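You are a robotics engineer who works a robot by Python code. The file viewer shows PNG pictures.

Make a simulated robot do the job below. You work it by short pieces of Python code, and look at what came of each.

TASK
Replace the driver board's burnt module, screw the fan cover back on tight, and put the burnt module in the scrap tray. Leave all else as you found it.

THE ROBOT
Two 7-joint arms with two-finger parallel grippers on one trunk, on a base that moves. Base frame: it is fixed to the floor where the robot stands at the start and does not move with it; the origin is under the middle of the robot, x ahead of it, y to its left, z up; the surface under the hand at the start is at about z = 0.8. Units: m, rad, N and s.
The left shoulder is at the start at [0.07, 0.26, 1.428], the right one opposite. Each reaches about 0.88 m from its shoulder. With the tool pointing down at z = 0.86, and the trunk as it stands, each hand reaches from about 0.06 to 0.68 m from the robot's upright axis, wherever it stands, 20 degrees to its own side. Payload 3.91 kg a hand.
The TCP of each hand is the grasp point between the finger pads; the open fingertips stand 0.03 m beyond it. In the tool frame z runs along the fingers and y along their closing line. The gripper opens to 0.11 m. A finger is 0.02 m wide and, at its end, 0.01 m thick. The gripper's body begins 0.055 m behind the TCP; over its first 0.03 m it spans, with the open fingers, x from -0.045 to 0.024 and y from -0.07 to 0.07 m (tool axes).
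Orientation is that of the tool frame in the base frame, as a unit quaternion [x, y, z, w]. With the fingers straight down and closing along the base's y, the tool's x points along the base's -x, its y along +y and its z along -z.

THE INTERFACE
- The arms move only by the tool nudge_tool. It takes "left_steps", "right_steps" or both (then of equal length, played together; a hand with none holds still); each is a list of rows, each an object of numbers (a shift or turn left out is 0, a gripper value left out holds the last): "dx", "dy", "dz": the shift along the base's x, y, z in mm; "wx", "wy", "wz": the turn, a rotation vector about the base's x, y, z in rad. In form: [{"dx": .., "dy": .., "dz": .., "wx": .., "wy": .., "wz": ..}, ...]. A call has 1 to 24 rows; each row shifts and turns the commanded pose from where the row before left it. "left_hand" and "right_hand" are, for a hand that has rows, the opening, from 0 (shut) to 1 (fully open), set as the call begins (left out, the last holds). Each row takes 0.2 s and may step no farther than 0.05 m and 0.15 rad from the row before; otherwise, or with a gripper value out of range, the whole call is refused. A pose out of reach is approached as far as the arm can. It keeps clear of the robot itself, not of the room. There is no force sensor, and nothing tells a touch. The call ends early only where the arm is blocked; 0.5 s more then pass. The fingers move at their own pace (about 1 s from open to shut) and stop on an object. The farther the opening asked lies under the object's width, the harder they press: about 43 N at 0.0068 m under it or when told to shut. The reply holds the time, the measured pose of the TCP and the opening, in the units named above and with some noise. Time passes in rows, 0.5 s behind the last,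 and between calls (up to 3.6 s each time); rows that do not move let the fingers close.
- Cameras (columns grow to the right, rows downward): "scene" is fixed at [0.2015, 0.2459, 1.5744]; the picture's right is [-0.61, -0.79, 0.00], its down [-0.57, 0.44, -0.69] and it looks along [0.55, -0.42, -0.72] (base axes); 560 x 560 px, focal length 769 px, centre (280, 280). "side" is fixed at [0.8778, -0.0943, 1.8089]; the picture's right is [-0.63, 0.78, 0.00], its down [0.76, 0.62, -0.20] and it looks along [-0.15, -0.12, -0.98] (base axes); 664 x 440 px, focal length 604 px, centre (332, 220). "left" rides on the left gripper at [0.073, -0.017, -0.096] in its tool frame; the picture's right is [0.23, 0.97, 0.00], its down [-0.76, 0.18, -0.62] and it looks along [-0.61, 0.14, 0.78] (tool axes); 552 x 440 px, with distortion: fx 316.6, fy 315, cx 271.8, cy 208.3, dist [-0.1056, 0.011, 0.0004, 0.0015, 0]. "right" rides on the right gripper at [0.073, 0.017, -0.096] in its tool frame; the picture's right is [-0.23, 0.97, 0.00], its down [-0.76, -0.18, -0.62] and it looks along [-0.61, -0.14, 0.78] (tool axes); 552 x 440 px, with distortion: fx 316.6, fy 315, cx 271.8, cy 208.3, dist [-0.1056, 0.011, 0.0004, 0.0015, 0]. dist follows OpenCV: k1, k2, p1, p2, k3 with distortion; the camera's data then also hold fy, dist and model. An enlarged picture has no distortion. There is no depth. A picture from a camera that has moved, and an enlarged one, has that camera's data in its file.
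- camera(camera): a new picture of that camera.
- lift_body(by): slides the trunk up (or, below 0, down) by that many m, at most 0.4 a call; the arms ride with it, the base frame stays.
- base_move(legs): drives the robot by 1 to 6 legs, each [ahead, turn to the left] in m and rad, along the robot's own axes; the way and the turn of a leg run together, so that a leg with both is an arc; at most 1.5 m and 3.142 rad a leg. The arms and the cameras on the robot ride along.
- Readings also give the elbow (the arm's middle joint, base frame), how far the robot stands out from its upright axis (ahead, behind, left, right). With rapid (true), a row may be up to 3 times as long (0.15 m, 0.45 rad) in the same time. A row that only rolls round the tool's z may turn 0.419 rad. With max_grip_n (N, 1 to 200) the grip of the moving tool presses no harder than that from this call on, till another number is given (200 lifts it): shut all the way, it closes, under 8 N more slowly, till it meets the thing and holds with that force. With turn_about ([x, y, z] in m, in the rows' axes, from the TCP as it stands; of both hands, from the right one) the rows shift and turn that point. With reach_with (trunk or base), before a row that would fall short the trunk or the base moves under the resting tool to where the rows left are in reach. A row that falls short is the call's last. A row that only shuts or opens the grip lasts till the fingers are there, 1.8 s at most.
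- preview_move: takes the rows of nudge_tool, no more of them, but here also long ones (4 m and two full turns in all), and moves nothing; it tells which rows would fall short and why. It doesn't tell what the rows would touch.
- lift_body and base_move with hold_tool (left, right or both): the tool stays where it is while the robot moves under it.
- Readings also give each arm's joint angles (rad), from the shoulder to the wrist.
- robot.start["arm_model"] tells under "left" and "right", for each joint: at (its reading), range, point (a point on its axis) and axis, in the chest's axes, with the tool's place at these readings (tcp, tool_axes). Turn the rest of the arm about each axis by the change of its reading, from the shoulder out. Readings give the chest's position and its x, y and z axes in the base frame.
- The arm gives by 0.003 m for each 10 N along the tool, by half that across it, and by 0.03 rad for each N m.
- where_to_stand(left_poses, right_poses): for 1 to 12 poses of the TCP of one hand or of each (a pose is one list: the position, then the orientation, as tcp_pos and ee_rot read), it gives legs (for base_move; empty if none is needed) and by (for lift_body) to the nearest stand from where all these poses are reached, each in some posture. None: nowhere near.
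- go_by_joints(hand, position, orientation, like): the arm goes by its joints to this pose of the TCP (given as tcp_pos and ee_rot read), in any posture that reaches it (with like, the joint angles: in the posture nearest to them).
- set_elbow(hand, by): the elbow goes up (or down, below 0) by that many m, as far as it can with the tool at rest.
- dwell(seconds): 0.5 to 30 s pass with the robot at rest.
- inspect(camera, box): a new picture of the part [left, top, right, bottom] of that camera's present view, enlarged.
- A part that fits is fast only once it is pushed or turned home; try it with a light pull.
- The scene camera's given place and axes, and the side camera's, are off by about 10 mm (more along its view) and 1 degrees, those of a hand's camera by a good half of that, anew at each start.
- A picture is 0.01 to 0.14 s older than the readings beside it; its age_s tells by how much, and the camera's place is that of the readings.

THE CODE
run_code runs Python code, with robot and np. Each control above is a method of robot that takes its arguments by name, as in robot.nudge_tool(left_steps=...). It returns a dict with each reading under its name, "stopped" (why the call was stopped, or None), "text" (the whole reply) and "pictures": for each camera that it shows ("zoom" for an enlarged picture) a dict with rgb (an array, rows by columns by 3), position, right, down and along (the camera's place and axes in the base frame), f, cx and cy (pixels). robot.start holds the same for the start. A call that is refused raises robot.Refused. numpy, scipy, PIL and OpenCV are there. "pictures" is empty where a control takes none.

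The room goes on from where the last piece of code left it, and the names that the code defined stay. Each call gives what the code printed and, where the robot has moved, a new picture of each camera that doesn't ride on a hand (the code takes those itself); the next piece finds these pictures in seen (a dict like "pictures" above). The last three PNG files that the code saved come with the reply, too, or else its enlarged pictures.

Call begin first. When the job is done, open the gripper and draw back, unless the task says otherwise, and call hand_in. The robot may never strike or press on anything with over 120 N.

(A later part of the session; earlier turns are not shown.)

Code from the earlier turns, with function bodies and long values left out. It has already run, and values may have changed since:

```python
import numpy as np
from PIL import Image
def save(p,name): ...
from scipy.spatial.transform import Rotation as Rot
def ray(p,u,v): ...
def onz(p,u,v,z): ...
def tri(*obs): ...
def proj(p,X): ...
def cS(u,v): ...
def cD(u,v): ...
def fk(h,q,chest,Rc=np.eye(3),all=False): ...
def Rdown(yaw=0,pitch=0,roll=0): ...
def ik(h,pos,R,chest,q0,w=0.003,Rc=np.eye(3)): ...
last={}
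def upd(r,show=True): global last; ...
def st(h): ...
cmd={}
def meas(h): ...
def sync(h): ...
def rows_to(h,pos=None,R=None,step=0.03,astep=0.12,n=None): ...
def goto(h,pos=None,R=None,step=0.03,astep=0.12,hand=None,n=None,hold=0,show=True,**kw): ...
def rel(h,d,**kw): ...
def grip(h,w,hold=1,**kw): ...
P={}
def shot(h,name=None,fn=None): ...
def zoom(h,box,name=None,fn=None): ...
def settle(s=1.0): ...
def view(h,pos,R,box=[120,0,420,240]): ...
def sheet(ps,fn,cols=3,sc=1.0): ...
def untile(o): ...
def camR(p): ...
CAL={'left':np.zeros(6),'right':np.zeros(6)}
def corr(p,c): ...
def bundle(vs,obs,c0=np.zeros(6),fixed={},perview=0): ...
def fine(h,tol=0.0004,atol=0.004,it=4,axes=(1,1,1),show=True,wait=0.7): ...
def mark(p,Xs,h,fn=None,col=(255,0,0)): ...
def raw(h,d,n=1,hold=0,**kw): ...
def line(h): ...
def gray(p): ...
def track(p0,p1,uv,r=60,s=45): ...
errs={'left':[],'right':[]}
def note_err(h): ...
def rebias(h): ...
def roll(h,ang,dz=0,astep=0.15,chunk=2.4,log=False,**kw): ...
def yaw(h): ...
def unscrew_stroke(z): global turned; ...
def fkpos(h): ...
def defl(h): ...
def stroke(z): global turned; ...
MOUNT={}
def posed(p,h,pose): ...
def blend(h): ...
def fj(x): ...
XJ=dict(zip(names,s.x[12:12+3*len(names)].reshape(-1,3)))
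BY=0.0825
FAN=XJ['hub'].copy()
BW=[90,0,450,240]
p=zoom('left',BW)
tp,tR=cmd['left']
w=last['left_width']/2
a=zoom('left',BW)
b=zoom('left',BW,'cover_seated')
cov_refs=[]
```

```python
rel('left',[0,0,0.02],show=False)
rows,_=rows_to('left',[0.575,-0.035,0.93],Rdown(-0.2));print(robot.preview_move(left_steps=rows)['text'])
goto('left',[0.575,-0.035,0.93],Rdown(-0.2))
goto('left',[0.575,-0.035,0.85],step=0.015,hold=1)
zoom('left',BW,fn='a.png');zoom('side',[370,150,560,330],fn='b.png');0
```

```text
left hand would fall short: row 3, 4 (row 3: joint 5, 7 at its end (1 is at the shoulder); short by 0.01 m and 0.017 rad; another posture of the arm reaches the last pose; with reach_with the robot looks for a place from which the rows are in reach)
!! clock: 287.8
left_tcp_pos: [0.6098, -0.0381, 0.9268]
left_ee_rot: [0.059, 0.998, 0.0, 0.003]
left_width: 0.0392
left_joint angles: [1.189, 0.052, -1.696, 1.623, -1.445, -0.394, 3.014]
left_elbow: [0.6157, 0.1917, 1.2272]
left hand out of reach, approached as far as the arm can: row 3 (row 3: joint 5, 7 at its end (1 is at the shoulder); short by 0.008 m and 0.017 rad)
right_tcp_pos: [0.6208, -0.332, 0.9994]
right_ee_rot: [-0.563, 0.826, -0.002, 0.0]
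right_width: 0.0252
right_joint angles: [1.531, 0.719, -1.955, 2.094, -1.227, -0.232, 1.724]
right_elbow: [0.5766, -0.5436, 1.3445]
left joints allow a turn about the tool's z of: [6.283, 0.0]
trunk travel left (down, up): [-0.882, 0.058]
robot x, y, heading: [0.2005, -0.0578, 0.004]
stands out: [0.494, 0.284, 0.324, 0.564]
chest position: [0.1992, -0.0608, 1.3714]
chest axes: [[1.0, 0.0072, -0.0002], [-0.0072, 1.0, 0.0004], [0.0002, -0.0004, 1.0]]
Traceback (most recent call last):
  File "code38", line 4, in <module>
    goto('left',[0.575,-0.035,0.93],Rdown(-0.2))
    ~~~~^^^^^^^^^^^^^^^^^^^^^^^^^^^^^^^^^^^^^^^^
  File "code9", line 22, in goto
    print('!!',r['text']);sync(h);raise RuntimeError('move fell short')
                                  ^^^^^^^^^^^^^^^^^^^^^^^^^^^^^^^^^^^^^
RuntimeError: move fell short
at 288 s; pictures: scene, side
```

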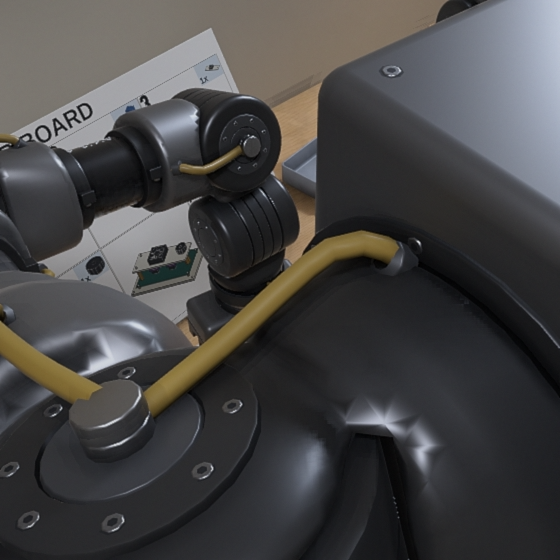

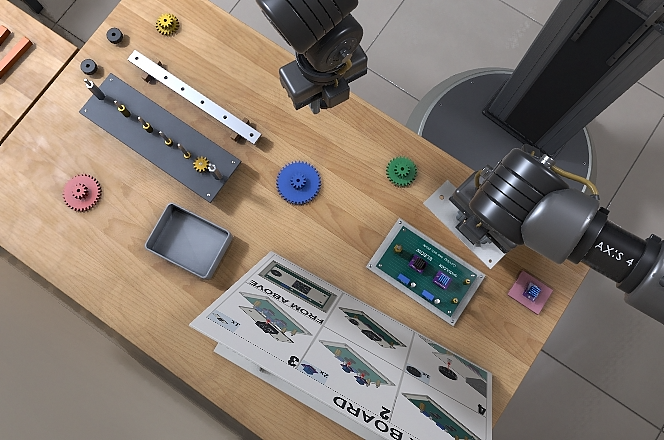

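```python
def pv(h,*poses):
    keep=cmd[h];rows=[]
    for pos,R in poses:
        r_,t=rows_to(h,pos,R);rows+=r_;cmd[h]=t
    cmd[h]=keep
    t=robot.preview_move(**{h+'_steps':rows[:24]})['text'];return t
ch=np.array(last['chest position'])
for yw in(-0.15,-0.25,-0.35):
    for z in(0.89,0.8375):
        print(yw,z,ik('left',np.array([0.575,-0.03,z]),Rdown(yw),ch,np.array(last['left_joint angles']),w=0.001))
print(pv('left',([0.60,-0.035,0.90],Rdown(-0.3)),([0.575,-0.03,0.88],Rdown(-0.3)),([0.575,-0.03,0.8375],Rdown(-0.3))))
zoom('side',[375,225,480,315],fn='a.png');zoom('side',[480,255,590,328],fn='b.png');0
```

```text
-0.15 0.89 (array([ 1.0675,  0.0847, -1.6858,  1.6574, -1.4561, -0.5123,  2.992 ]), np.float64(0.0005676977596400514), np.float64(0.01000009882053532))
-0.15 0.8375 (array([ 1.032 ,  0.0694, -1.8066,  1.5201, -1.2651, -0.5225,  2.8545]), np.float64(1.9191674003278586e-06), np.float64(0.20098256364363776))
-0.25 0.89 (array([ 1.1143,  0.0759, -1.7582,  1.6708, -1.3954, -0.4747,  2.9167]), np.float64(8.16755815720204e-07), np.float64(0.07067591145800267))
-0.25 0.8375 (array([ 1.0423,  0.0664, -1.8242,  1.5229, -1.2525, -0.5125,  2.7621]), np.float64(2.419896978068738e-06), np.float64(0.21357799212632056))
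-0.35 0.89 (array([ 1.122 ,  0.0742, -1.7701,  1.6727, -1.385 , -0.4685,  2.8203]), np.float64(1.251961646643044e-06), np.float64(0.08107402208672787))
-0.35 0.8375 (array([ 1.0527,  0.0631, -1.8421,  1.5256, -1.2396, -0.5025,  2.6699]), np.float64(2.952868533615201e-06), np.float64(0.22644453917794327))
every row is in reach
at 288 s; pictures: scene, side, a.png, b.png
```

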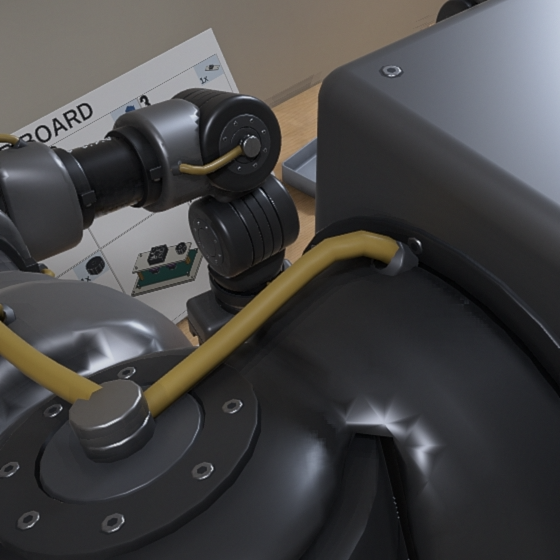

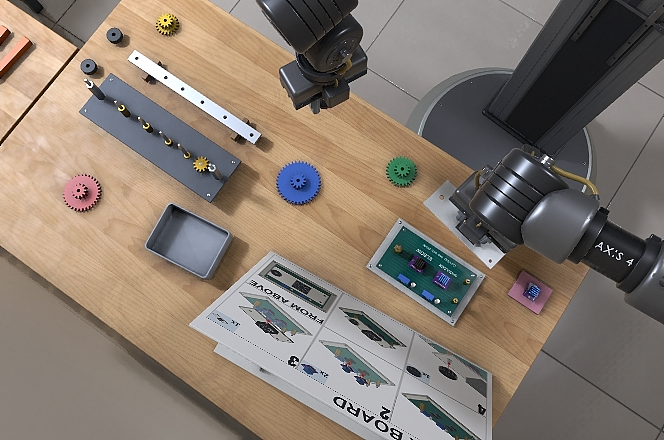

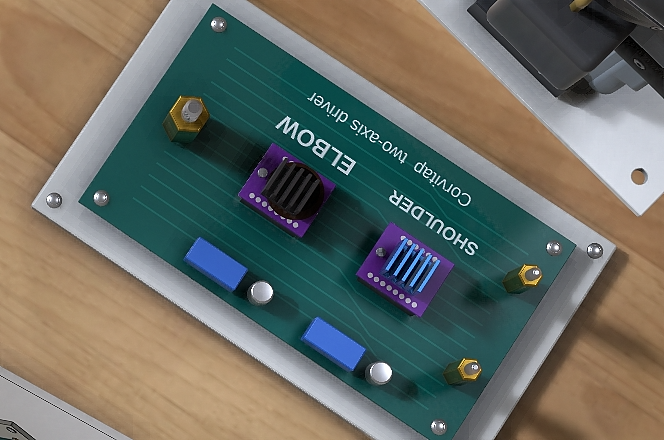

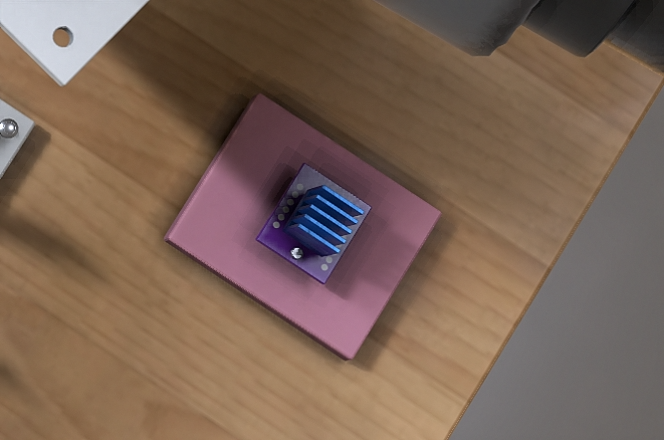

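```python
errs['left'].clear()
goto('left',[0.60,-0.035,0.90],Rdown(-0.27));note_err('left')
goto('left',[0.575,-0.03,0.88],Rdown(-0.27),hold=1);note_err('left')
for z in(0.87,0.86,0.85): goto('left',[0.575,-0.03,z],hold=1);note_err('left')
rebias('left');goto('left',[0.575,-0.03,0.846],Rdown(-0.27),hold=1)
zoom('left',BW,fn='a.png');zoom('side',[370,150,560,330],fn='b.png');0
```

```text
left t 288.7 at [ 0.6    -0.0357  0.9007] err mm [ 0.  -0.7  0.7] rot err [ 0.003  0.004 -0.001] w 0.0392 q [1.216, 0.04, -1.841, 1.614, -1.302, -0.361, 2.866]
left t 289.7 at [ 0.5757 -0.0315  0.8818] err mm [ 0.7 -1.5  1.8] rot err [0.003 0.004 0.001] w 0.0392 q [1.166, 0.051, -1.866, 1.658, -1.292, -0.424, 2.901]
left t 290.6 at [ 0.5764 -0.031   0.872 ] err mm [ 1.4 -1.   2. ] rot err [0.003 0.004 0.001] w 0.0392 q [1.15, 0.049, -1.873, 1.628, -1.272, -0.435, 2.873]
left t 291.2 at [ 0.5774 -0.0302  0.8609] err mm [ 2.4 -0.2  0.9] rot err [0.003 0.004 0.001] w 0.0392 q [1.133, 0.049, -1.881, 1.595, -1.25, -0.442, 2.838]
left t 291.9 at [ 0.5763 -0.0297  0.8525] err mm [1.3 0.3 2.5] rot err [ 0.003  0.004 -0.001] w 0.0392 q [1.126, 0.044, -1.906, 1.574, -1.218, -0.442, 2.82]
bias [ 1.2 -0.6  1.6  2.5  3.7  0.4] n 5
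left t 292.6 at [ 0.5752 -0.0277  0.8464] err mm [0.2 2.3 0.4] rot err [0.003 0.004 0.001] w 0.0392 q [1.115, 0.044, -1.911, 1.566, -1.208, -0.449, 2.812]
at 293 s; pictures: scene, side, a.png, b.png
```

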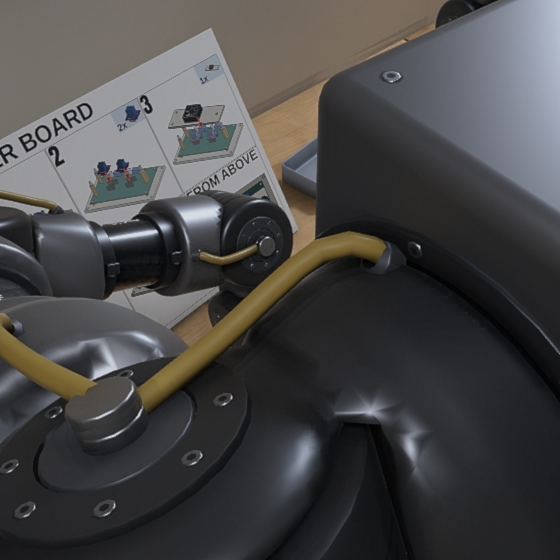

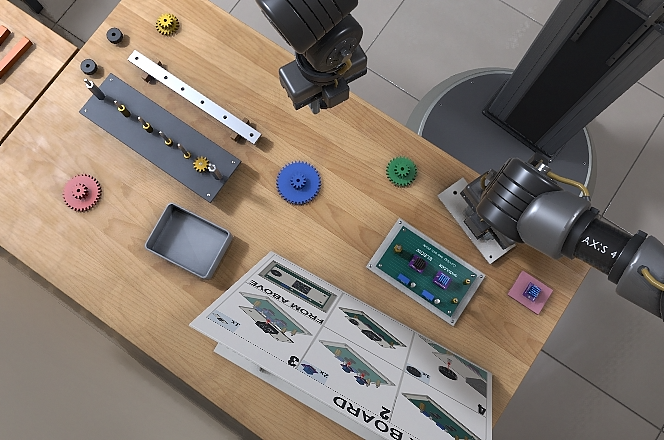

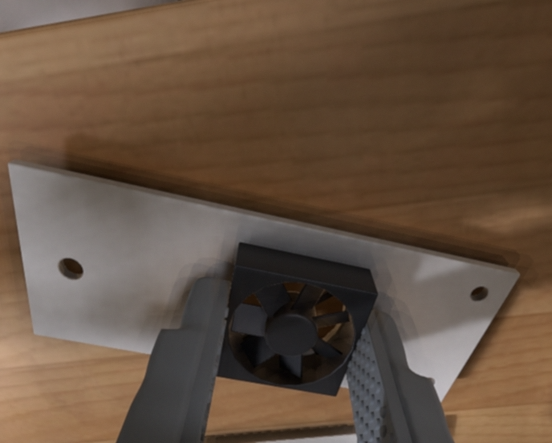

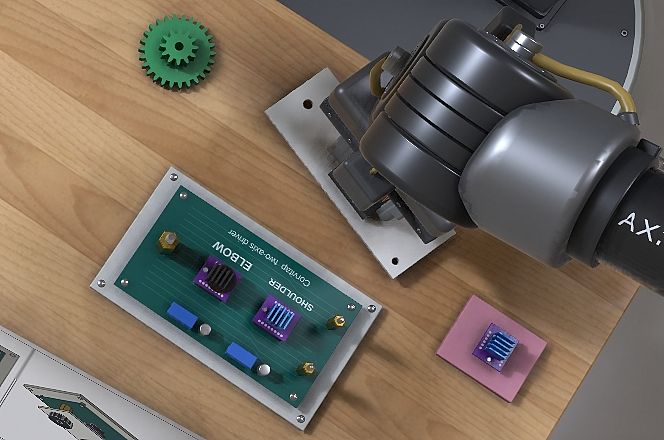

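```python
ims=[]
for z in(0.842,0.840,0.838,0.8365,0.835):
    goto('left',[0.575,-0.03,z],hold=1);print(last['chest position'],last['chest axes'][0]);ims.append(zoom('left',BW))
    if meas('left')[0][2]-z>0.0028: break
sheet(ims,'a.png',cols=3)
```

```text
left t 293.2 at [ 0.5758 -0.0281  0.8441] err mm [0.8 1.9 2.1] rot err [0.003 0.004 0.001] w 0.0392 q [1.11, 0.044, -1.913, 1.553, -1.201, -0.45, 2.8]
[0.2009, -0.06, 1.3713] [1.0, 0.0072, -0.0003]
left t 293.8 at [ 0.5763 -0.0284  0.843 ] err mm [1.3 1.6 3. ] rot err [ 0.003  0.004 -0.001] w 0.0392 q [1.107, 0.044, -1.915, 1.546, -1.196, -0.45, 2.793]
[0.2008, -0.0601, 1.3713] [1.0, 0.0072, -0.0002]
at 294 s; pictures: scene, side, a.png
```

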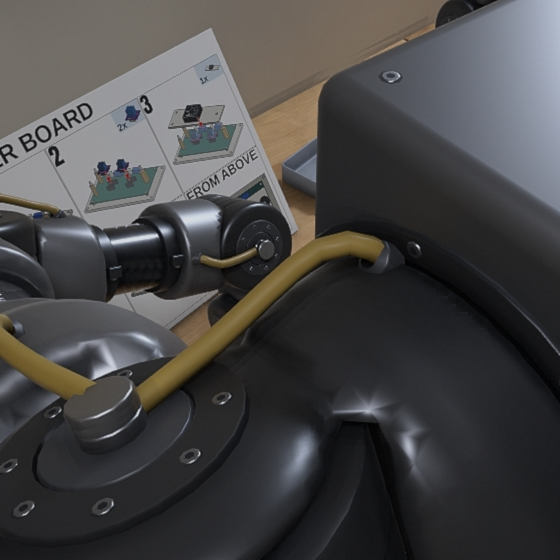

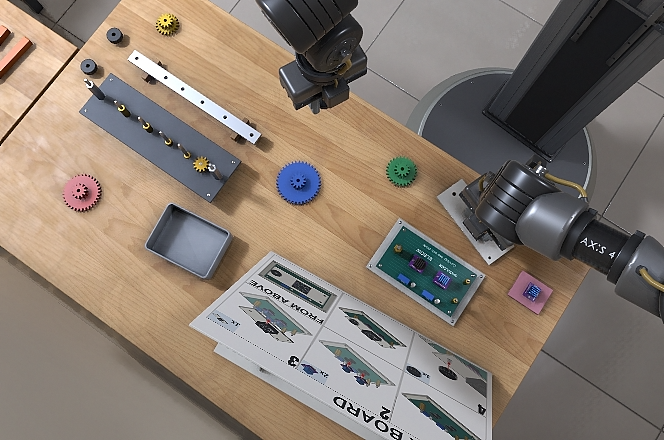

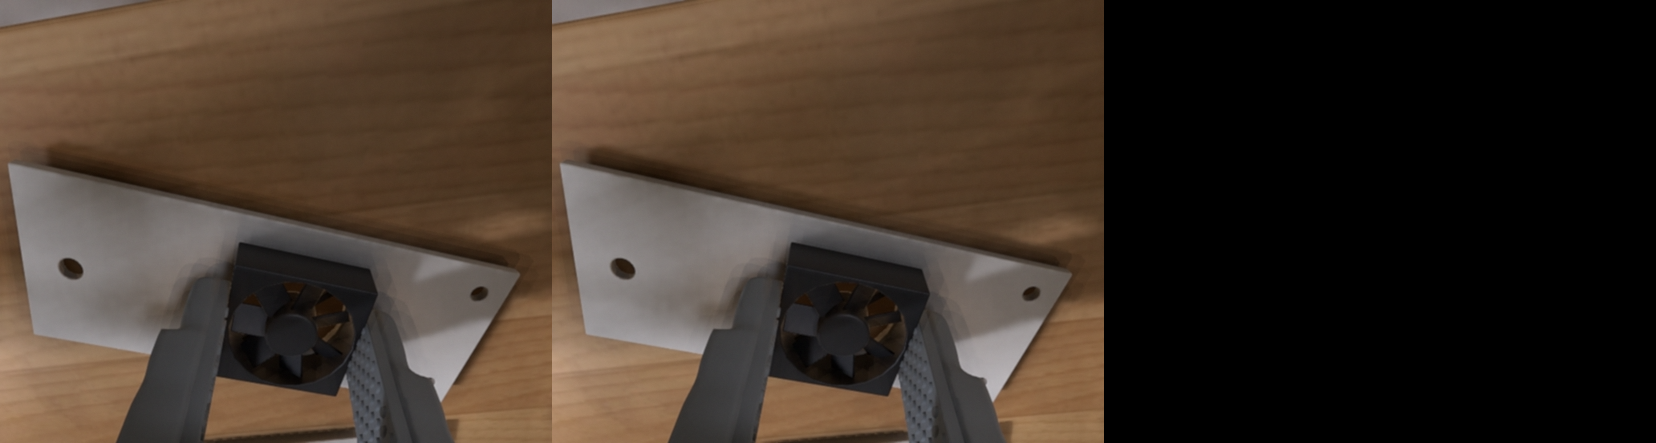

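```python
ims=[];prev=meas('left')[0]
for z in(0.838,0.8365,0.835,0.8335,0.832):
    goto('left',[0.575,-0.03,z],hold=1);print(last['chest position'],last['chest axes'][0]);ims.append(zoom('left',BW))
    if abs(meas('left')[0][2]-prev[2])<0.00025: print('contact');break
    prev=meas('left')[0]
sheet(ims,'a.png',cols=3)
```

```text
left t 294.4 at [ 0.5773 -0.0271  0.8401] err mm [2.3 2.9 2.1] rot err [0.003 0.004 0.001] w 0.0392 q [1.105, 0.044, -1.916, 1.539, -1.19, -0.45, 2.784]
[0.2008, -0.0601, 1.3713] [1.0, 0.0072, -0.0002]
left t 294.8 at [ 0.5775 -0.0272  0.8397] err mm [2.5 2.8 3.2] rot err [ 0.006 -0.001  0.001] w 0.0392 q [1.103, 0.04, -1.918, 1.536, -1.192, -0.454, 2.786]
[0.2004, -0.0603, 1.3714] [1.0, 0.0072, 0.0001]
left t 295.5 at [ 0.5772 -0.0271  0.8396] err mm [2.2 2.9 4.6] rot err [ 0.003 -0.005 -0.001] w 0.0392 q [1.103, 0.042, -1.918, 1.541, -1.192, -0.461, 2.787]
[0.2004, -0.0604, 1.3714] [1.0, 0.0072, 0.0001]
contact
at 296 s; pictures: scene, side, a.png
```

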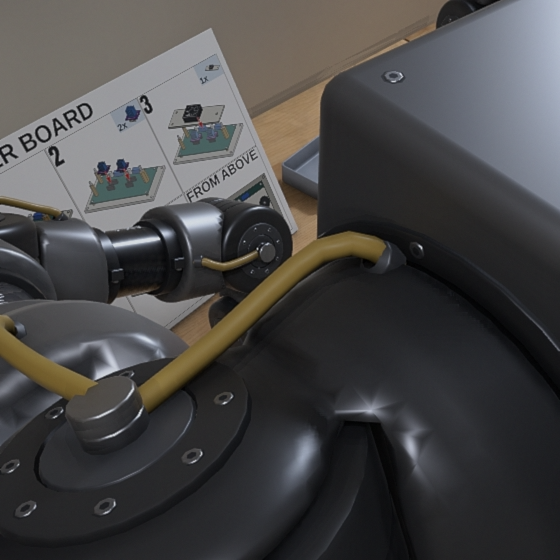

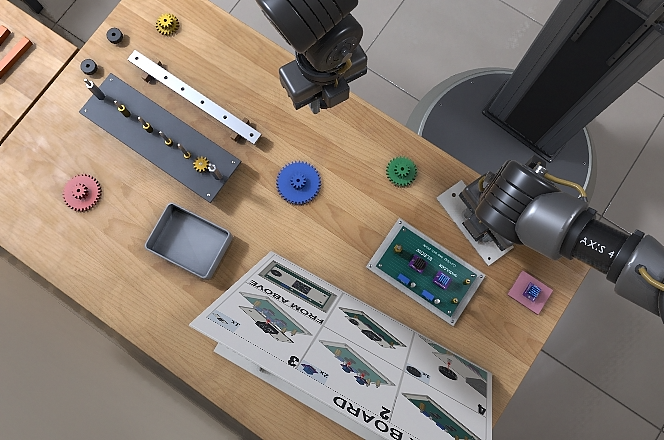

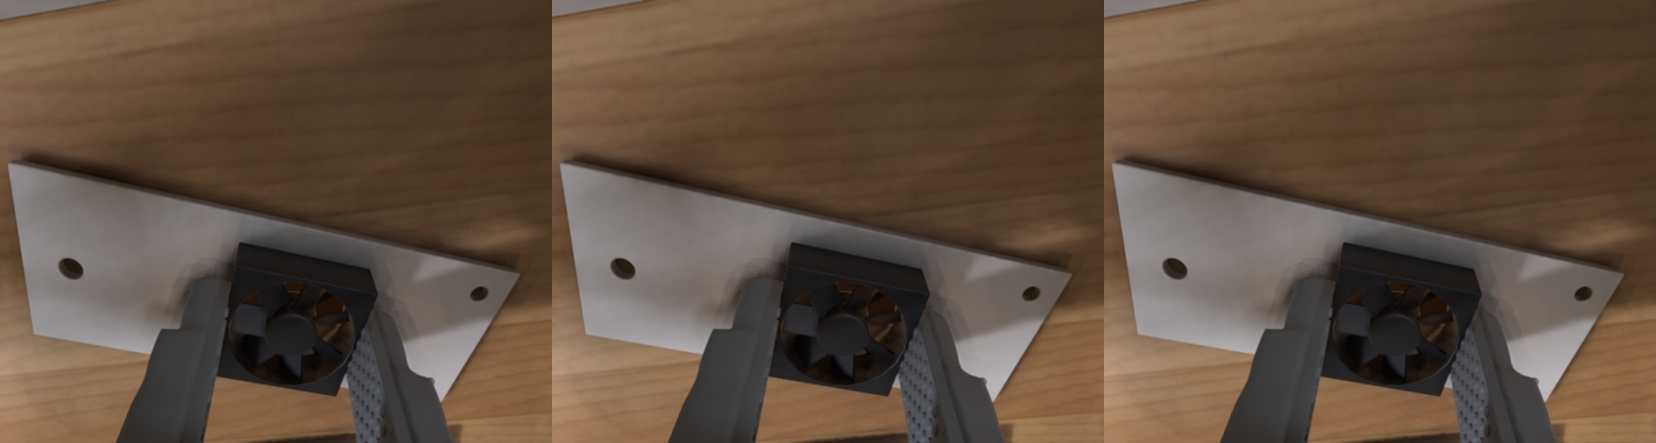

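```python
P['cover_table']=ims[-1]
goto('left',[0.575,-0.03,0.8365],hold=1)
grip('left',0.06,hold=1);P['cover_table_open']=zoom('left',BW);COVTAB=cmd['left']
goto('left',[0.577,-0.03,0.88],step=0.015)
P['cover_table_up']=zoom('left',BW)
goto('left',[0.62,-0.035,0.90],Rdown(-0.35))
goto('left',[0.68,-0.045,0.905],Rdown(-0.2));settle(1)
BM=[170,20,370,180]
P['m1']=zoom('left',BM)
sheet([P['cover_table_open'],P['cover_table_up'],P['m1']],'a.png')
```

```text
left t 296.2 at [ 0.577  -0.0269  0.8396] err mm [2.  3.1 3.1] rot err [ 0.001 -0.004 -0.001] w 0.0392 q [1.103, 0.044, -1.918, 1.541, -1.192, -0.461, 2.786]
left t 297.0 at [ 0.5763 -0.0271  0.8395] err mm [1.3 2.9 3. ] rot err [-0.002  0.002 -0.001] w 0.0602 q [1.101, 0.047, -1.916, 1.538, -1.183, -0.456, 2.775]
left t 298.1 at [ 0.5759 -0.0278  0.8818] err mm [-1.1  2.2  1.8] rot err [-0.002  0.002 -0.001] w 0.0602 q [1.164, 0.059, -1.861, 1.658, -1.288, -0.428, 2.889]
left t 298.9 at [ 0.6221 -0.0325  0.903 ] err mm [2.1 2.5 3. ] rot err [-0.001  0.004  0.002] w 0.0602 q [1.241, 0.049, -1.845, 1.56, -1.272, -0.323, 2.721]
left t 300.1 at [ 0.6816 -0.0422  0.9078] err mm [1.6 2.8 2.8] rot err [-0.003  0.006 -0.   ] w 0.0602 q [1.262, 0.0, -1.805, 1.3, -1.264, -0.229, 2.662]
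at 301 s; pictures: scene, side, a.png
```

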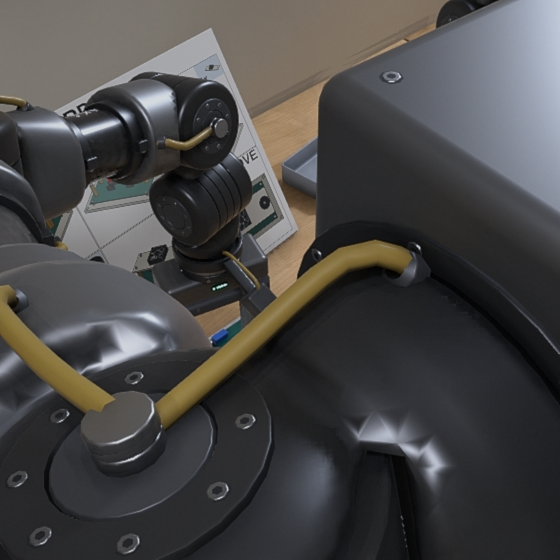

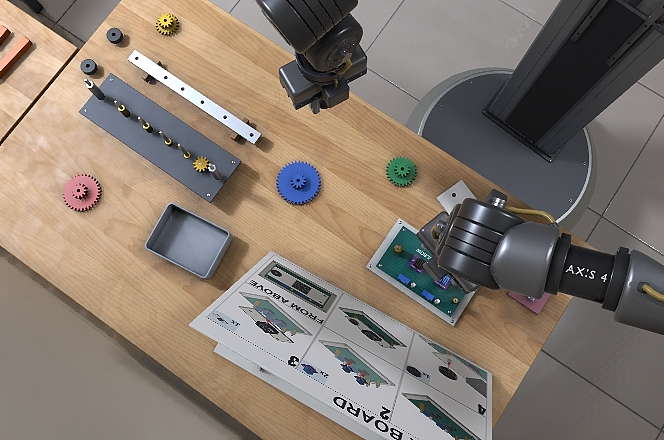

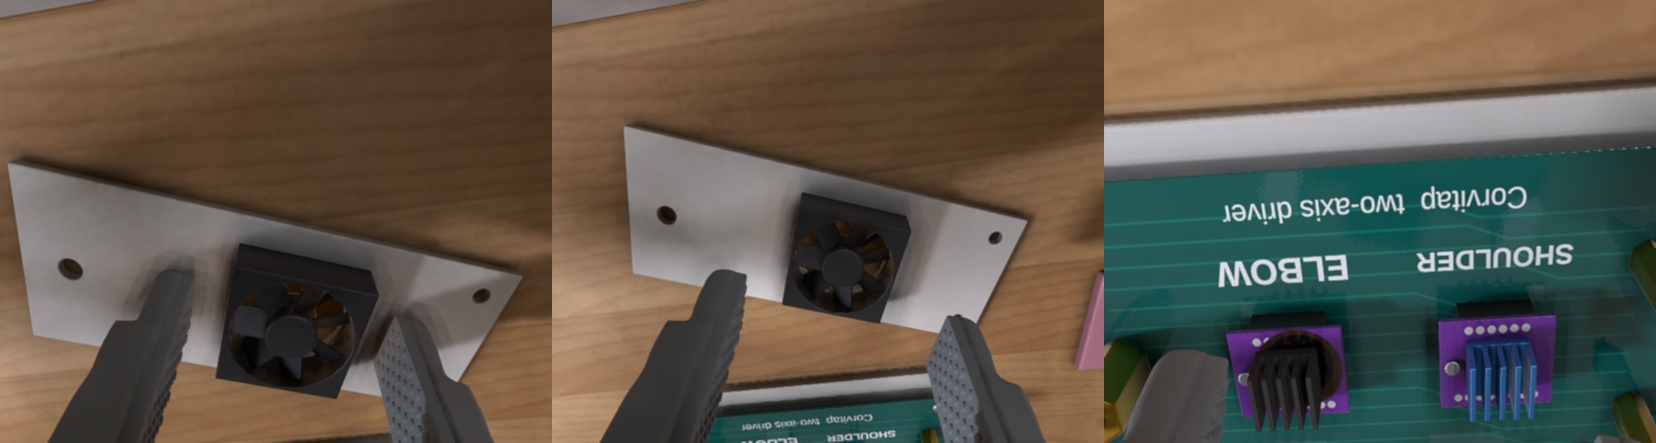

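```python
mv=[]
BM=[170,10,370,170]
def mview(pos,R,box=BM):
    goto('left',pos,R,show=False,astep=0.15);settle(0.8);p=zoom('left',box);mv.append(p);print(((meas('left')[0]-cmd['left'][0])*1000).round(1),last['left_joint angles']);note_err('left');return p
errs['left'].clear()
grip('left',0.09,show=False)
mview([0.695,-0.055,0.905],Rdown(-0.15))
mview([0.695,-0.06,0.905],Rdown(-0.9))
mview([0.695,-0.06,0.905],Rdown(-1.6))
mview([0.695,-0.055,0.905],Rdown(-2.5))
mview([0.695,-0.05,0.905],Rdown(-3.3))
mview([0.695,-0.05,0.905],Rdown(-4.4))
sheet(mv,'a.png')
```

```text
[0.  2.6 2.2] [1.269, -0.04, -1.82, 1.215, -1.237, -0.201, 2.67]
[1.  3.9 1.5] [1.346, -0.082, -1.981, 1.223, -1.127, -0.077, 2.004]
[2.  2.3 2. ] [1.407, -0.115, -2.108, 1.25, -1.031, 0.005, 1.377]
[1.7 3.4 1. ] [1.456, -0.133, -2.217, 1.288, -0.937, 0.056, 0.546]
[1.2 1.9 1.4] [1.457, -0.124, -2.218, 1.299, -0.937, 0.051, -0.258]
[1.4 1.8 2.1] [1.466, -0.124, -2.227, 1.311, -0.925, 0.049, -1.347]
at 316 s; pictures: scene, side, a.png
```

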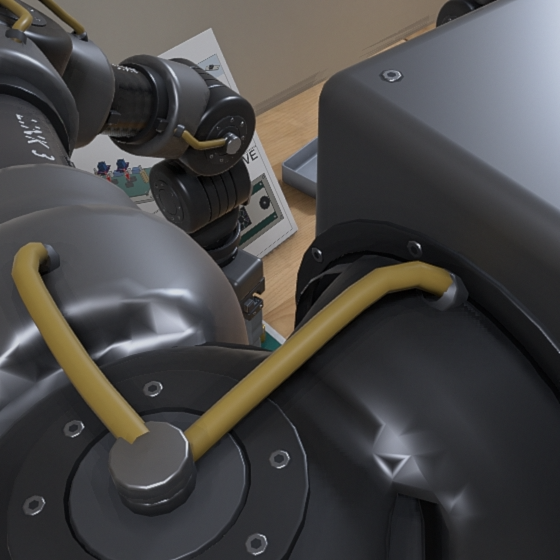

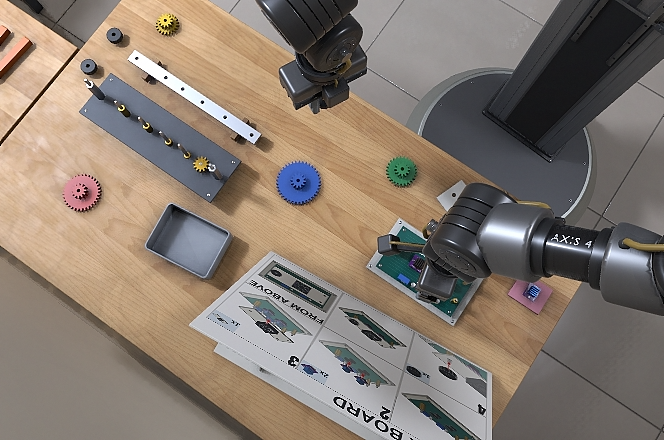

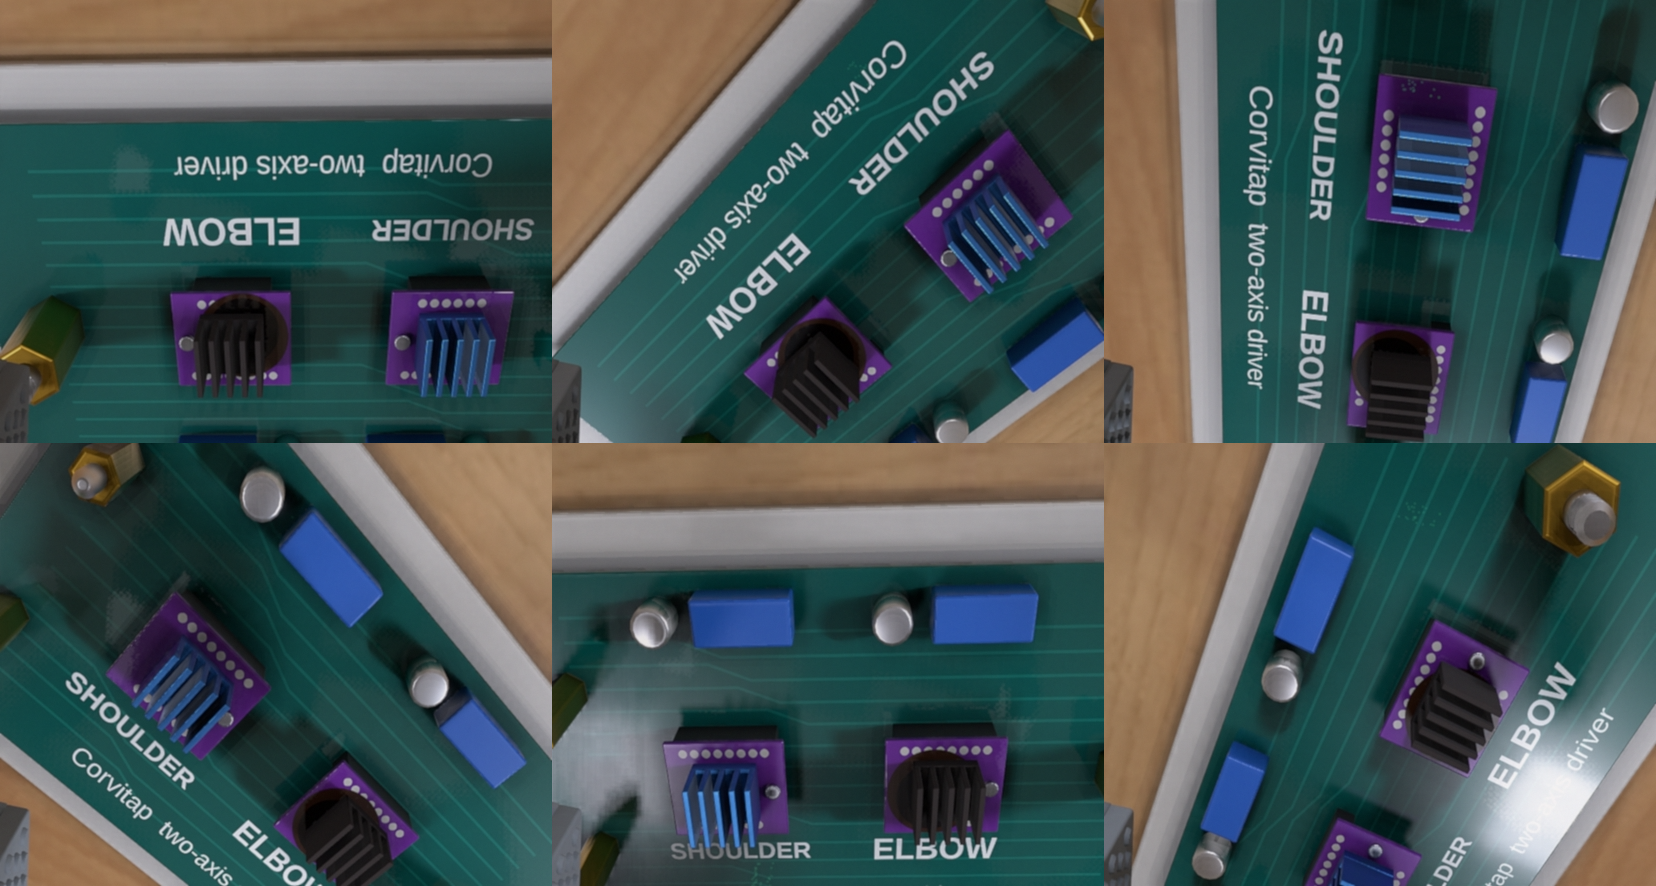

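```python
print(np.mean(errs['left'],0)*1000)
om=untile({
'bNR':{0:(171,293),1:(744,372),2:(1348,424),4:(997,832),5:(1528,666)},
'bNL':{0:(291,292),1:(824,297),2:(1356,323),3:(275,827),4:(885,833),5:(1468,774)},
'bFR':{0:(179,385),2:(1440,434),3:(420,837),4:(1007,737),5:(1435,619)},
'bFL':{0:(290,385),1:(891,367),2:(1455,333),3:(344,760),4:(885,739),5:(1380,730)},
'gNR':{0:(392,293),1:(905,226),2:(1367,219),3:(201,758),4:(787,835),5:(1421,856)},
'gNL':{0:(513,292),1:(1005,131),2:(1381,74),3:(107,674),4:(678,835)},
'gFR':{0:(386,384),1:(970,301),2:(1473,231),3:(271,687),4:(783,740),5:(1338,818)},
'gFL':{0:(499,384),1:(1073,215),2:(1497,88),3:(179,592),4:(664,742)},
'hNR':{0:(427,340),2:(1391,211),4:(757,847)},'hNL':{0:(495,340),2:(1398,138),4:(690,848)},
'hFR':{0:(421,396),2:(1460,220),4:(753,790)},'hFL':{0:(487,396),2:(1470,146),4:(683,792)},
'bpot':{0:(186,344),5:(1478,661)},'gpot':{0:(402,342),1:(948,258),4:(773,792),5:(1375,851)}})
b_=np.mean(errs['left'],0)[:3]
def blendp(p,h,b):
    a=posed(p,h,p['tcp']);c=posed(p,h,(p['cmd'][0]+b,p['cmd'][1]));q=dict(p)
    q['position']=(a['position']+p['position']+2*c['position'])/4
    q['right'],q['down'],q['along']=Rot.from_matrix([camR(a),camR(p),camR(c),camR(c)]).mean().as_matrix().T
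    return q
mvb=[blendp(p,'left',b_) for p in mv]
XM={}
for k,d in om.items():
    XM[k],res=tri(*[(corr(mvb[i],CAL['left']),*uv) for i,uv in d.items()]);print(k,XM[k],res)
for m in'bgh':
    C=np.mean([XM[m+k] for k in('NR','NL','FR','FL')],0);dy=(XM[m+'NL']+XM[m+'FL']-XM[m+'NR']-XM[m+'FR'])/2;dx=(XM[m+'FL']+XM[m+'FR']-XM[m+'NR']-XM[m+'NL'])/2
    print(m,C,'len y',np.linalg.norm(dy),'len x',np.linalg.norm(dx),np.arctan2(-dy[0],dy[1]),np.arctan2(dx[1],dx[0]));XM[m]=C
```

```text
[ 1.2167  2.65    1.7    -0.0251  2.1717  2.5133]
bNR [ 0.6874 -0.0811  0.8267] [0.0006, 0.0003, 0.0004, 0.0008, 0.0006]
bNL [ 0.6852 -0.0559  0.8269] [0.0009, 0.0004, 0.0003, 0.0007, 0.0005, 0.0005]
bFR [ 0.7091 -0.0793  0.8272] [0.0004, 0.0006, 0.0004, 0.0002, 0.0003]
bFL [ 0.7069 -0.0542  0.8265] [0.0006, 0.0001, 0.0003, 0.0002, 0.0004, 0.0007]
gNR [ 0.6837 -0.0338  0.8273] [0.0002, 0.0003, 0.0003, 0.0004, 0.0006, 0.0003]
gNL [ 0.6816 -0.0087  0.8272] [0.0004, 0.0005, 0.0006, 0.0003, 0.0004]
gFR [ 0.7051 -0.0322  0.8267] [0.0004, 0.0002, 0.0003, 0.0003, 0.0003, 0.0003]
gFL [ 0.7032 -0.0068  0.8267] [0.0006, 0.0005, 0.0004, 0.001, 0.0005]
hNR [ 0.6875 -0.0276  0.8415] [0.0002, 0.0005, 0.0007]
hNL [ 0.6864 -0.0144  0.8425] [0.0004, 0.0004, 0.0002]
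hFR [ 0.7002 -0.0267  0.8413] [0.0004, 0.0004, 0.0008]
hFL [ 0.6989 -0.0134  0.8422] [0.0005, 0.0004, 0.0003]
bpot [ 0.6978 -0.0774  0.829 ] [0.0003, 0.0003]
gpot [ 0.6939 -0.0304  0.8286] [0.0003, 0.0002, 0.0003, 0.0]
b [ 0.6972 -0.0676  0.8268] len y 0.025248471636025505 len x 0.021758394249697992 0.08648263256613357 0.08050773716332578
g [ 0.6934 -0.0204  0.827 ] len y 0.02535914148384145 len x 0.021570114371807676 0.08015704366825485 0.08237468922675743
h [ 0.6932 -0.0205  0.8419] len y 0.013389154641199913 len x 0.012607555400164892 0.09122890048961116 0.07752034607819436
at 316 s; pictures: none, as the robot has not moved
```

```python
rebias('left')
MB=XM['b'].copy()
goto('left',[MB[0],MB[1],0.905],Rdown(-4.4),hand=0.028/0.11,show=False)
roll('left',4.4+BY,astep=0.25,show=False)
goto('left',[MB[0],MB[1],0.879],Rdown(BY),step=0.01,hold=2)
BG=[190,70,350,198]
p=zoom('left',BG,'b_above');tp,tR=cmd['left'];w=last['left_width']/2
mark(p,[XM[k] for k in('bNR','bNL','gNR')]+[tp+tR@np.array([a,b,0.03]) for a in(-.01,.01) for b in(-w,w)],'left','a.png')
shot('left',fn='b.png');0
```

```text
bias [ 1.2  2.7  1.7 -0.   2.2  2.5] n 6
left t 322.6 at [ 0.6973 -0.0696  0.8787] err mm [ 0.1 -2.  -0.3] rot err [-0.002  0.004 -0.   ] w 0.0282 q [1.157, -0.103, -1.707, 1.018, -1.271, -0.297, 2.747]
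at 323 s; pictures: scene, side, a.png, b.png
```

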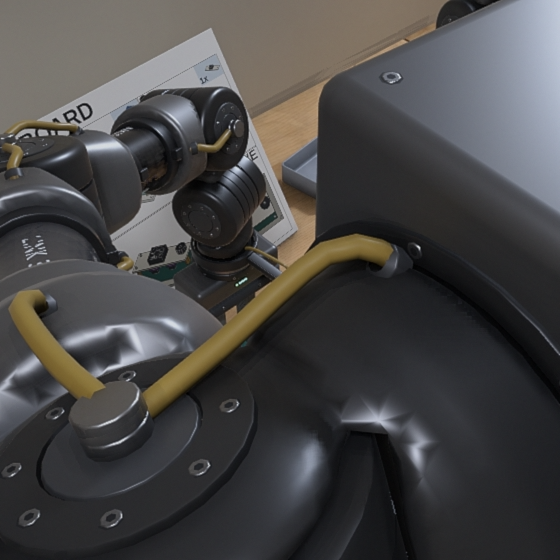

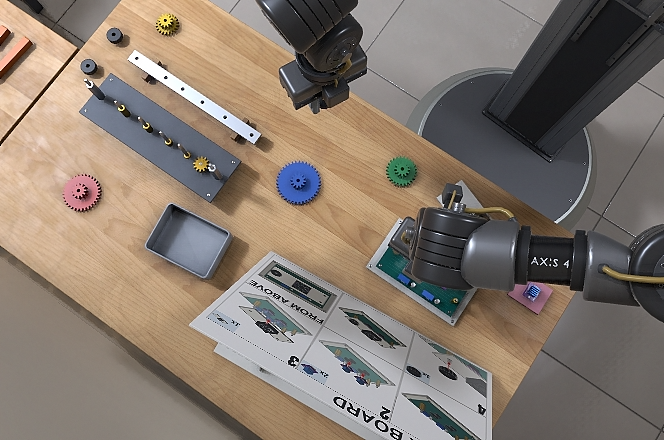

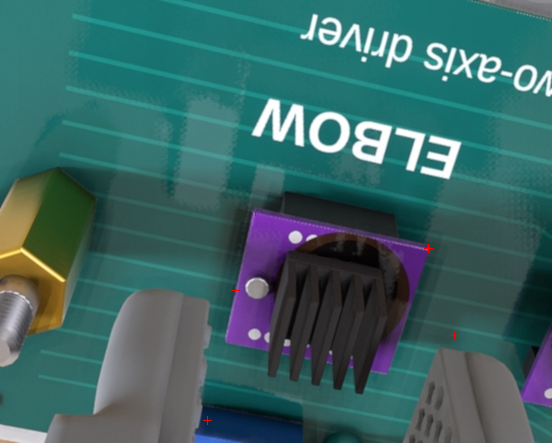

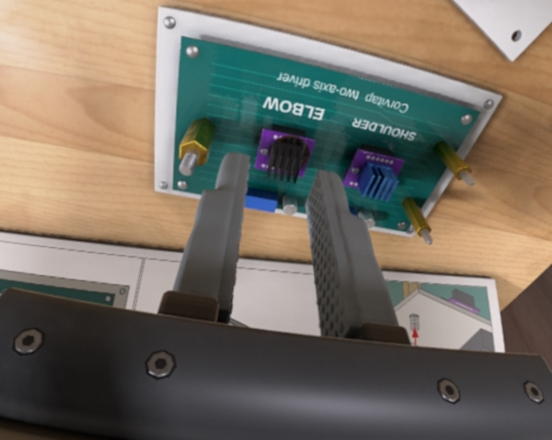

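```python
def toolcam(p,h):
    # the picture's camera, calibrated, in the tool frame
    return corr(posed(p,h,(np.zeros(3),np.eye(3))),CAL[h])
T=toolcam(p,'left')
zz=0.879-0.827
C=[onz(T,u,v,zz) for u,v in[(253,209),(431,250),(226,342),(388,374)]];print(np.array(C),np.mean(C,0))
for zt in(0.03,0.027):print('fingers',onz(T,207,300,zt),onz(T,441,349,zt))
goto('left',[MB[0],MB[1],0.8615],step=0.005,hold=2)
p=zoom('left',BG,'b_around','a.png');T=toolcam(p,'left')
```

```text
[[ 0.0113 -0.0102  0.052 ]
 [ 0.0109  0.016   0.052 ]
 [-0.0108 -0.01    0.052 ]
 [-0.0108  0.0158  0.052 ]] [0.0002 0.0029 0.052 ]
fingers [ 0.0079 -0.0147  0.03  ] [0.0076 0.0161 0.03  ]
fingers [ 0.0095 -0.0147  0.027 ] [0.0093 0.0152 0.027 ]
left t 323.9 at [ 0.6968 -0.0689  0.8616] err mm [-0.4 -1.3  0.1] rot err [-0.002  0.004 -0.   ] w 0.0282 q [1.131, -0.11, -1.723, 0.97, -1.234, -0.298, 2.707]
at 324 s; pictures: scene, side, a.png
```

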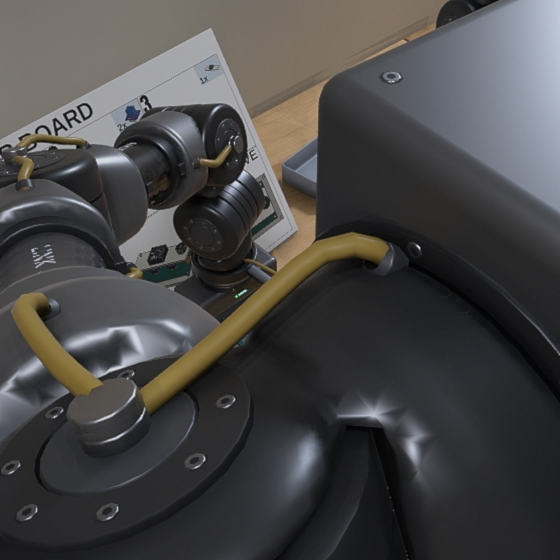

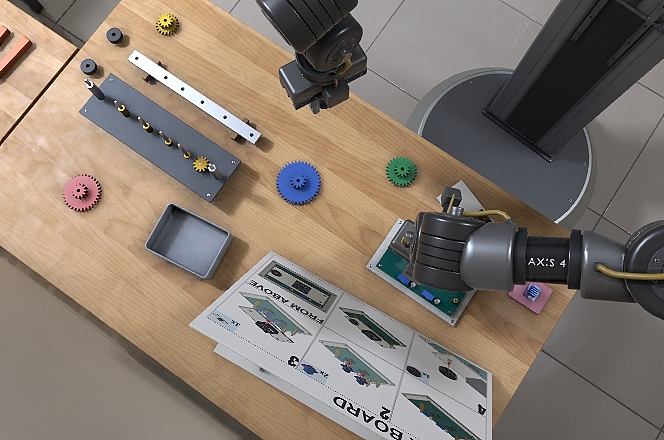

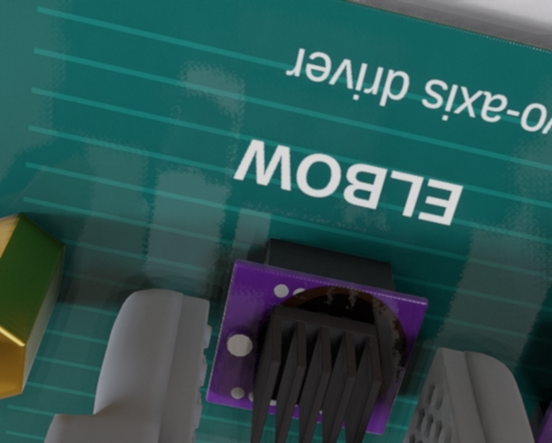

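```python
rel('left',[0,0.002,0],hold=1)
def lookpose(h,target,dist,az,el,row=90):
    # camera looks along azimuth az, down by el; target lands on the given picture row
    d=np.array([np.cos(az)*np.cos(el),np.sin(az)*np.cos(el),-np.sin(el)]);C=np.array(target)-dist*d
    e2=el-np.arctan((208-row)/315)   # picture is upside down: its centre looks higher
    al=np.array([np.cos(az)*np.cos(e2),np.sin(az)*np.cos(e2),-np.sin(e2)]);rt=np.array([-np.sin(az),np.cos(az),0]);dn=np.cross(al,rt)
    t,M=MOUNT[h];R=np.array([rt,dn,al]).T@M.T
    return C-R@t,R
TG=np.array([0.697,-0.068,0.825])
SV=lookpose('right',TG,0.29,1.2,0.36,row=70);print(SV[0],SV[1][:,2],SV[0]+0.03*SV[1][:,2],SV[0]+SV[1]@MOUNT['right'][0])
print(pv('right',(SV[0]+[0,-0.04,0.04],SV[1]),SV))
print(ik('right',*SV,np.array(last['chest position']),np.array(last['right_joint angles']),w=0.001))
```

```text
left t 324.8 at [ 0.6968 -0.0668  0.862 ] err mm [-0.4 -1.2  0.5] rot err [-0.002  0.002 -0.   ] w 0.0282 q [1.131, -0.101, -1.721, 0.984, -1.237, -0.304, 2.712]
[ 0.6426 -0.2075  0.9324] [ 0.2946  0.7587 -0.581 ] [ 0.6515 -0.1848  0.9149] [ 0.5987 -0.321   0.9272]
every row is in reach
(array([ 0.9771,  0.8696, -1.8415,  1.8894, -0.0587, -0.1038,  0.7055]), np.float64(1.1077845267405527e-05), np.float64(0.6238483063878701))
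at 325 s; pictures: scene, side
```

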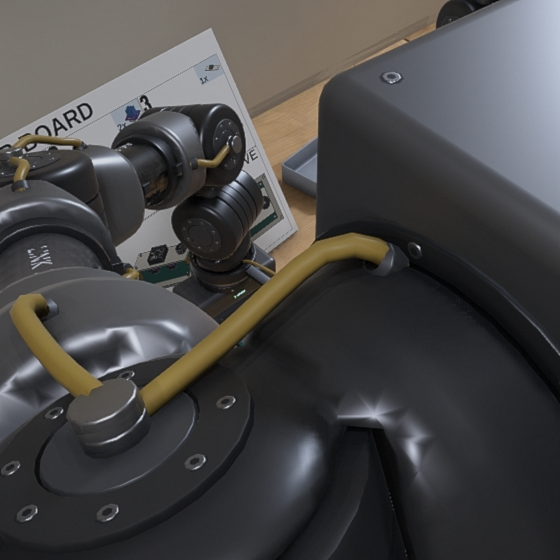

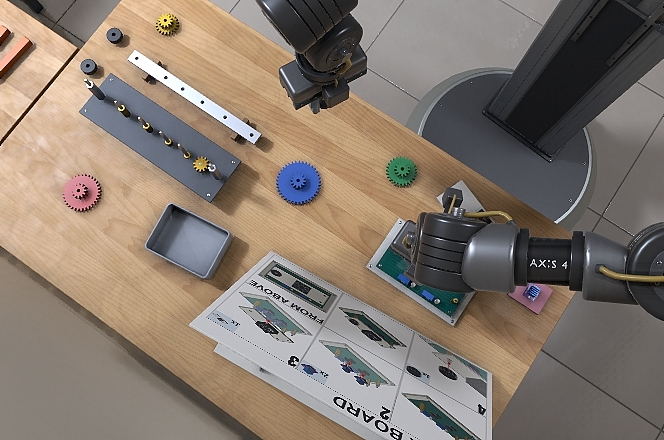

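```python
goto('right',SV[0]+[-0.01,-0.05,0.04],SV[1],show=False);goto('right',*SV,step=0.02);settle(1)
p=shot('right',fn='a.png');u,v=proj(corr(p,CAL['right']),TG);print(u,v)
BS=[u-46,v-37,u+46,v+37]
def rot180(p): return np.ascontiguousarray(p['rgb'][::-1,::-1])
p=zoom('right',BS,'side0');Image.fromarray(rot180(p)).resize((1104,886),Image.BICUBIC).save('b.png')
```

```text
right t 328.6 at [ 0.64   -0.2079  0.9313] err mm [-2.6 -0.4 -1.1] rot err [ 0.002 -0.001 -0.004] w 0.0252 q [0.923, 0.887, -1.778, 1.894, -0.08, -0.108, 0.681]
275.0529330192545 66.50914833882337
at 330 s; pictures: scene, side, a.png, b.png
```

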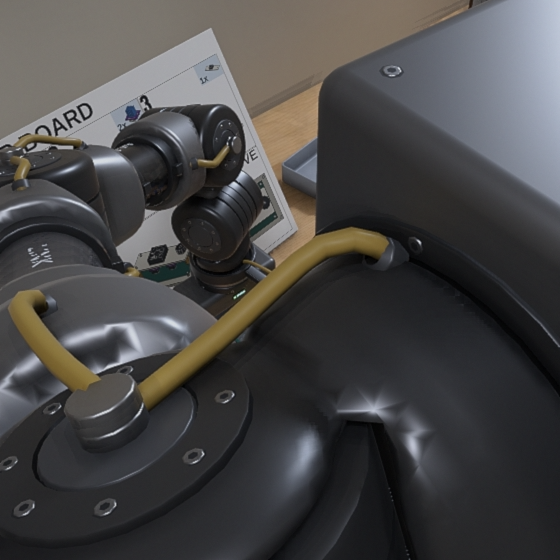

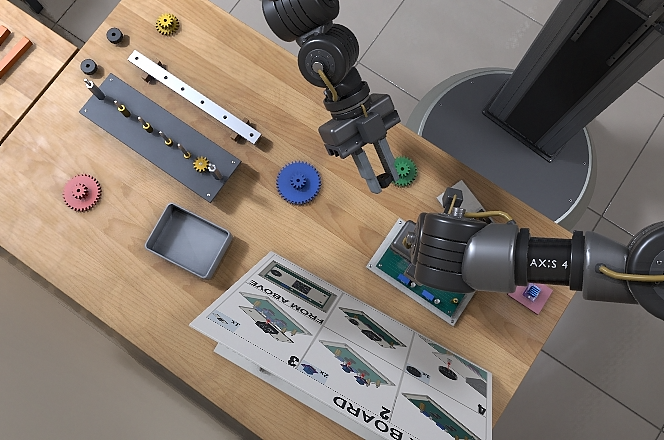

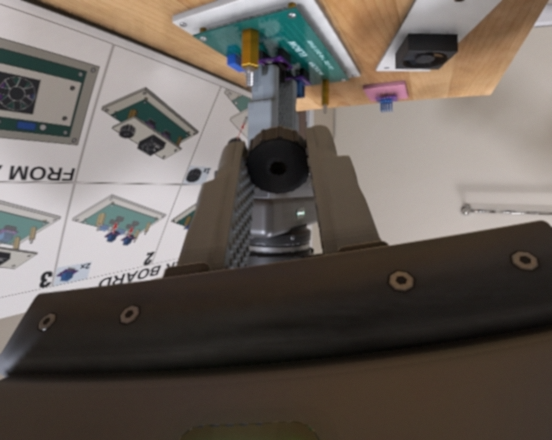

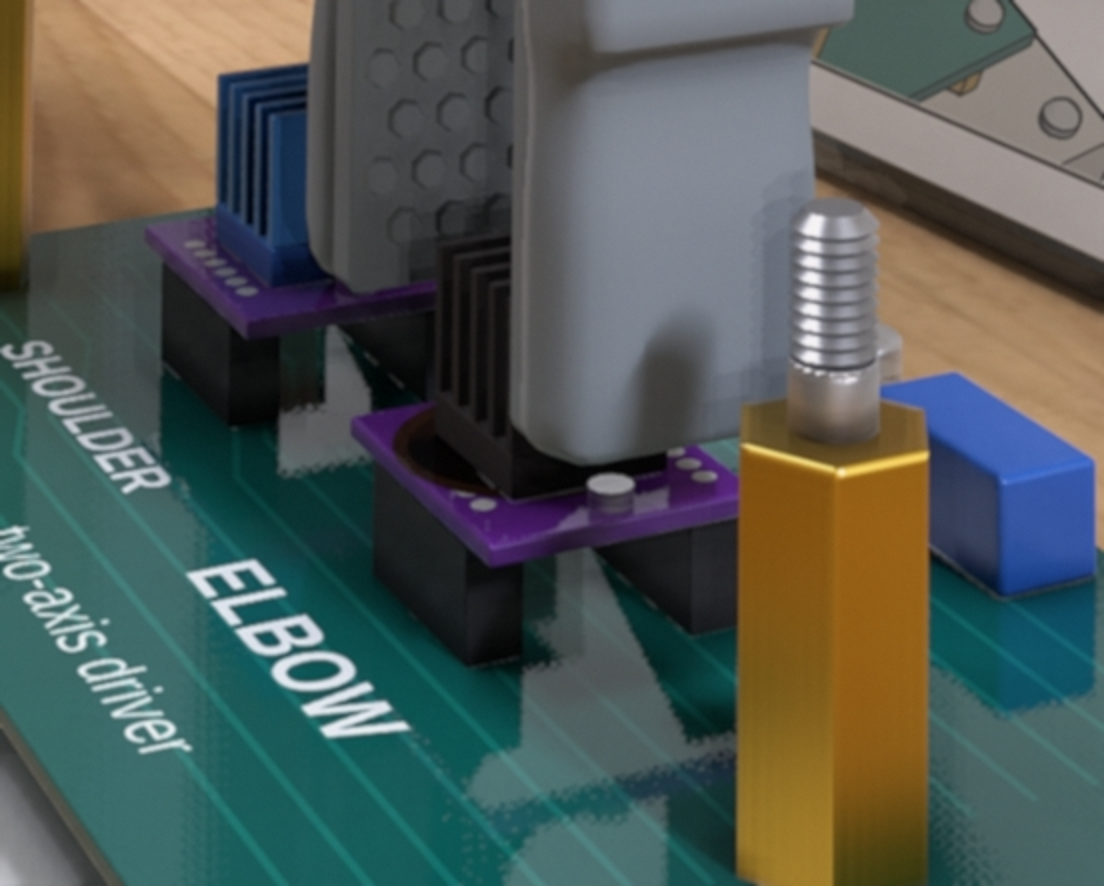

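```python
def both(name=None,fn='a.png'):
    a=zoom('left',BG);b=zoom('right',BS)
    if name: P[name+'_L']=a;P[name+'_R']=b
    if fn: sheet([a['rgb'],rot180(b)],fn,cols=2,sc=1.5)
    return a,b
BG=[190,85,350,213]
rel('left',[0,0,-0.001],hold=1)
a0,b0=both('b_open',None)
grip('left',0.0,hold=2,max_grip_n=200)
a,b=both('b_grip','a.png');BPOSE=cmd['left']
print(track(a0,a,(350,100),r=50,s=30))
```

```text
left t 330.1 at [ 0.6974 -0.067   0.8605] err mm [ 0.2 -1.4  0. ] rot err [-0.002  0.004 -0.   ] w 0.0282 q [1.127, -0.106, -1.724, 0.969, -1.229, -0.3, 2.702]
left t 331.0 at [ 0.6974 -0.0672  0.8608] err mm [ 0.2 -1.6  0.3] rot err [-0.004  0.004 -0.   ] w 0.0126 q [1.127, -0.106, -1.726, 0.965, -1.227, -0.298, 2.7]
(array([ 7.2933, -0.0866], dtype=float32), 0.9956313967704773)
at 331 s; pictures: scene, side, a.png
```

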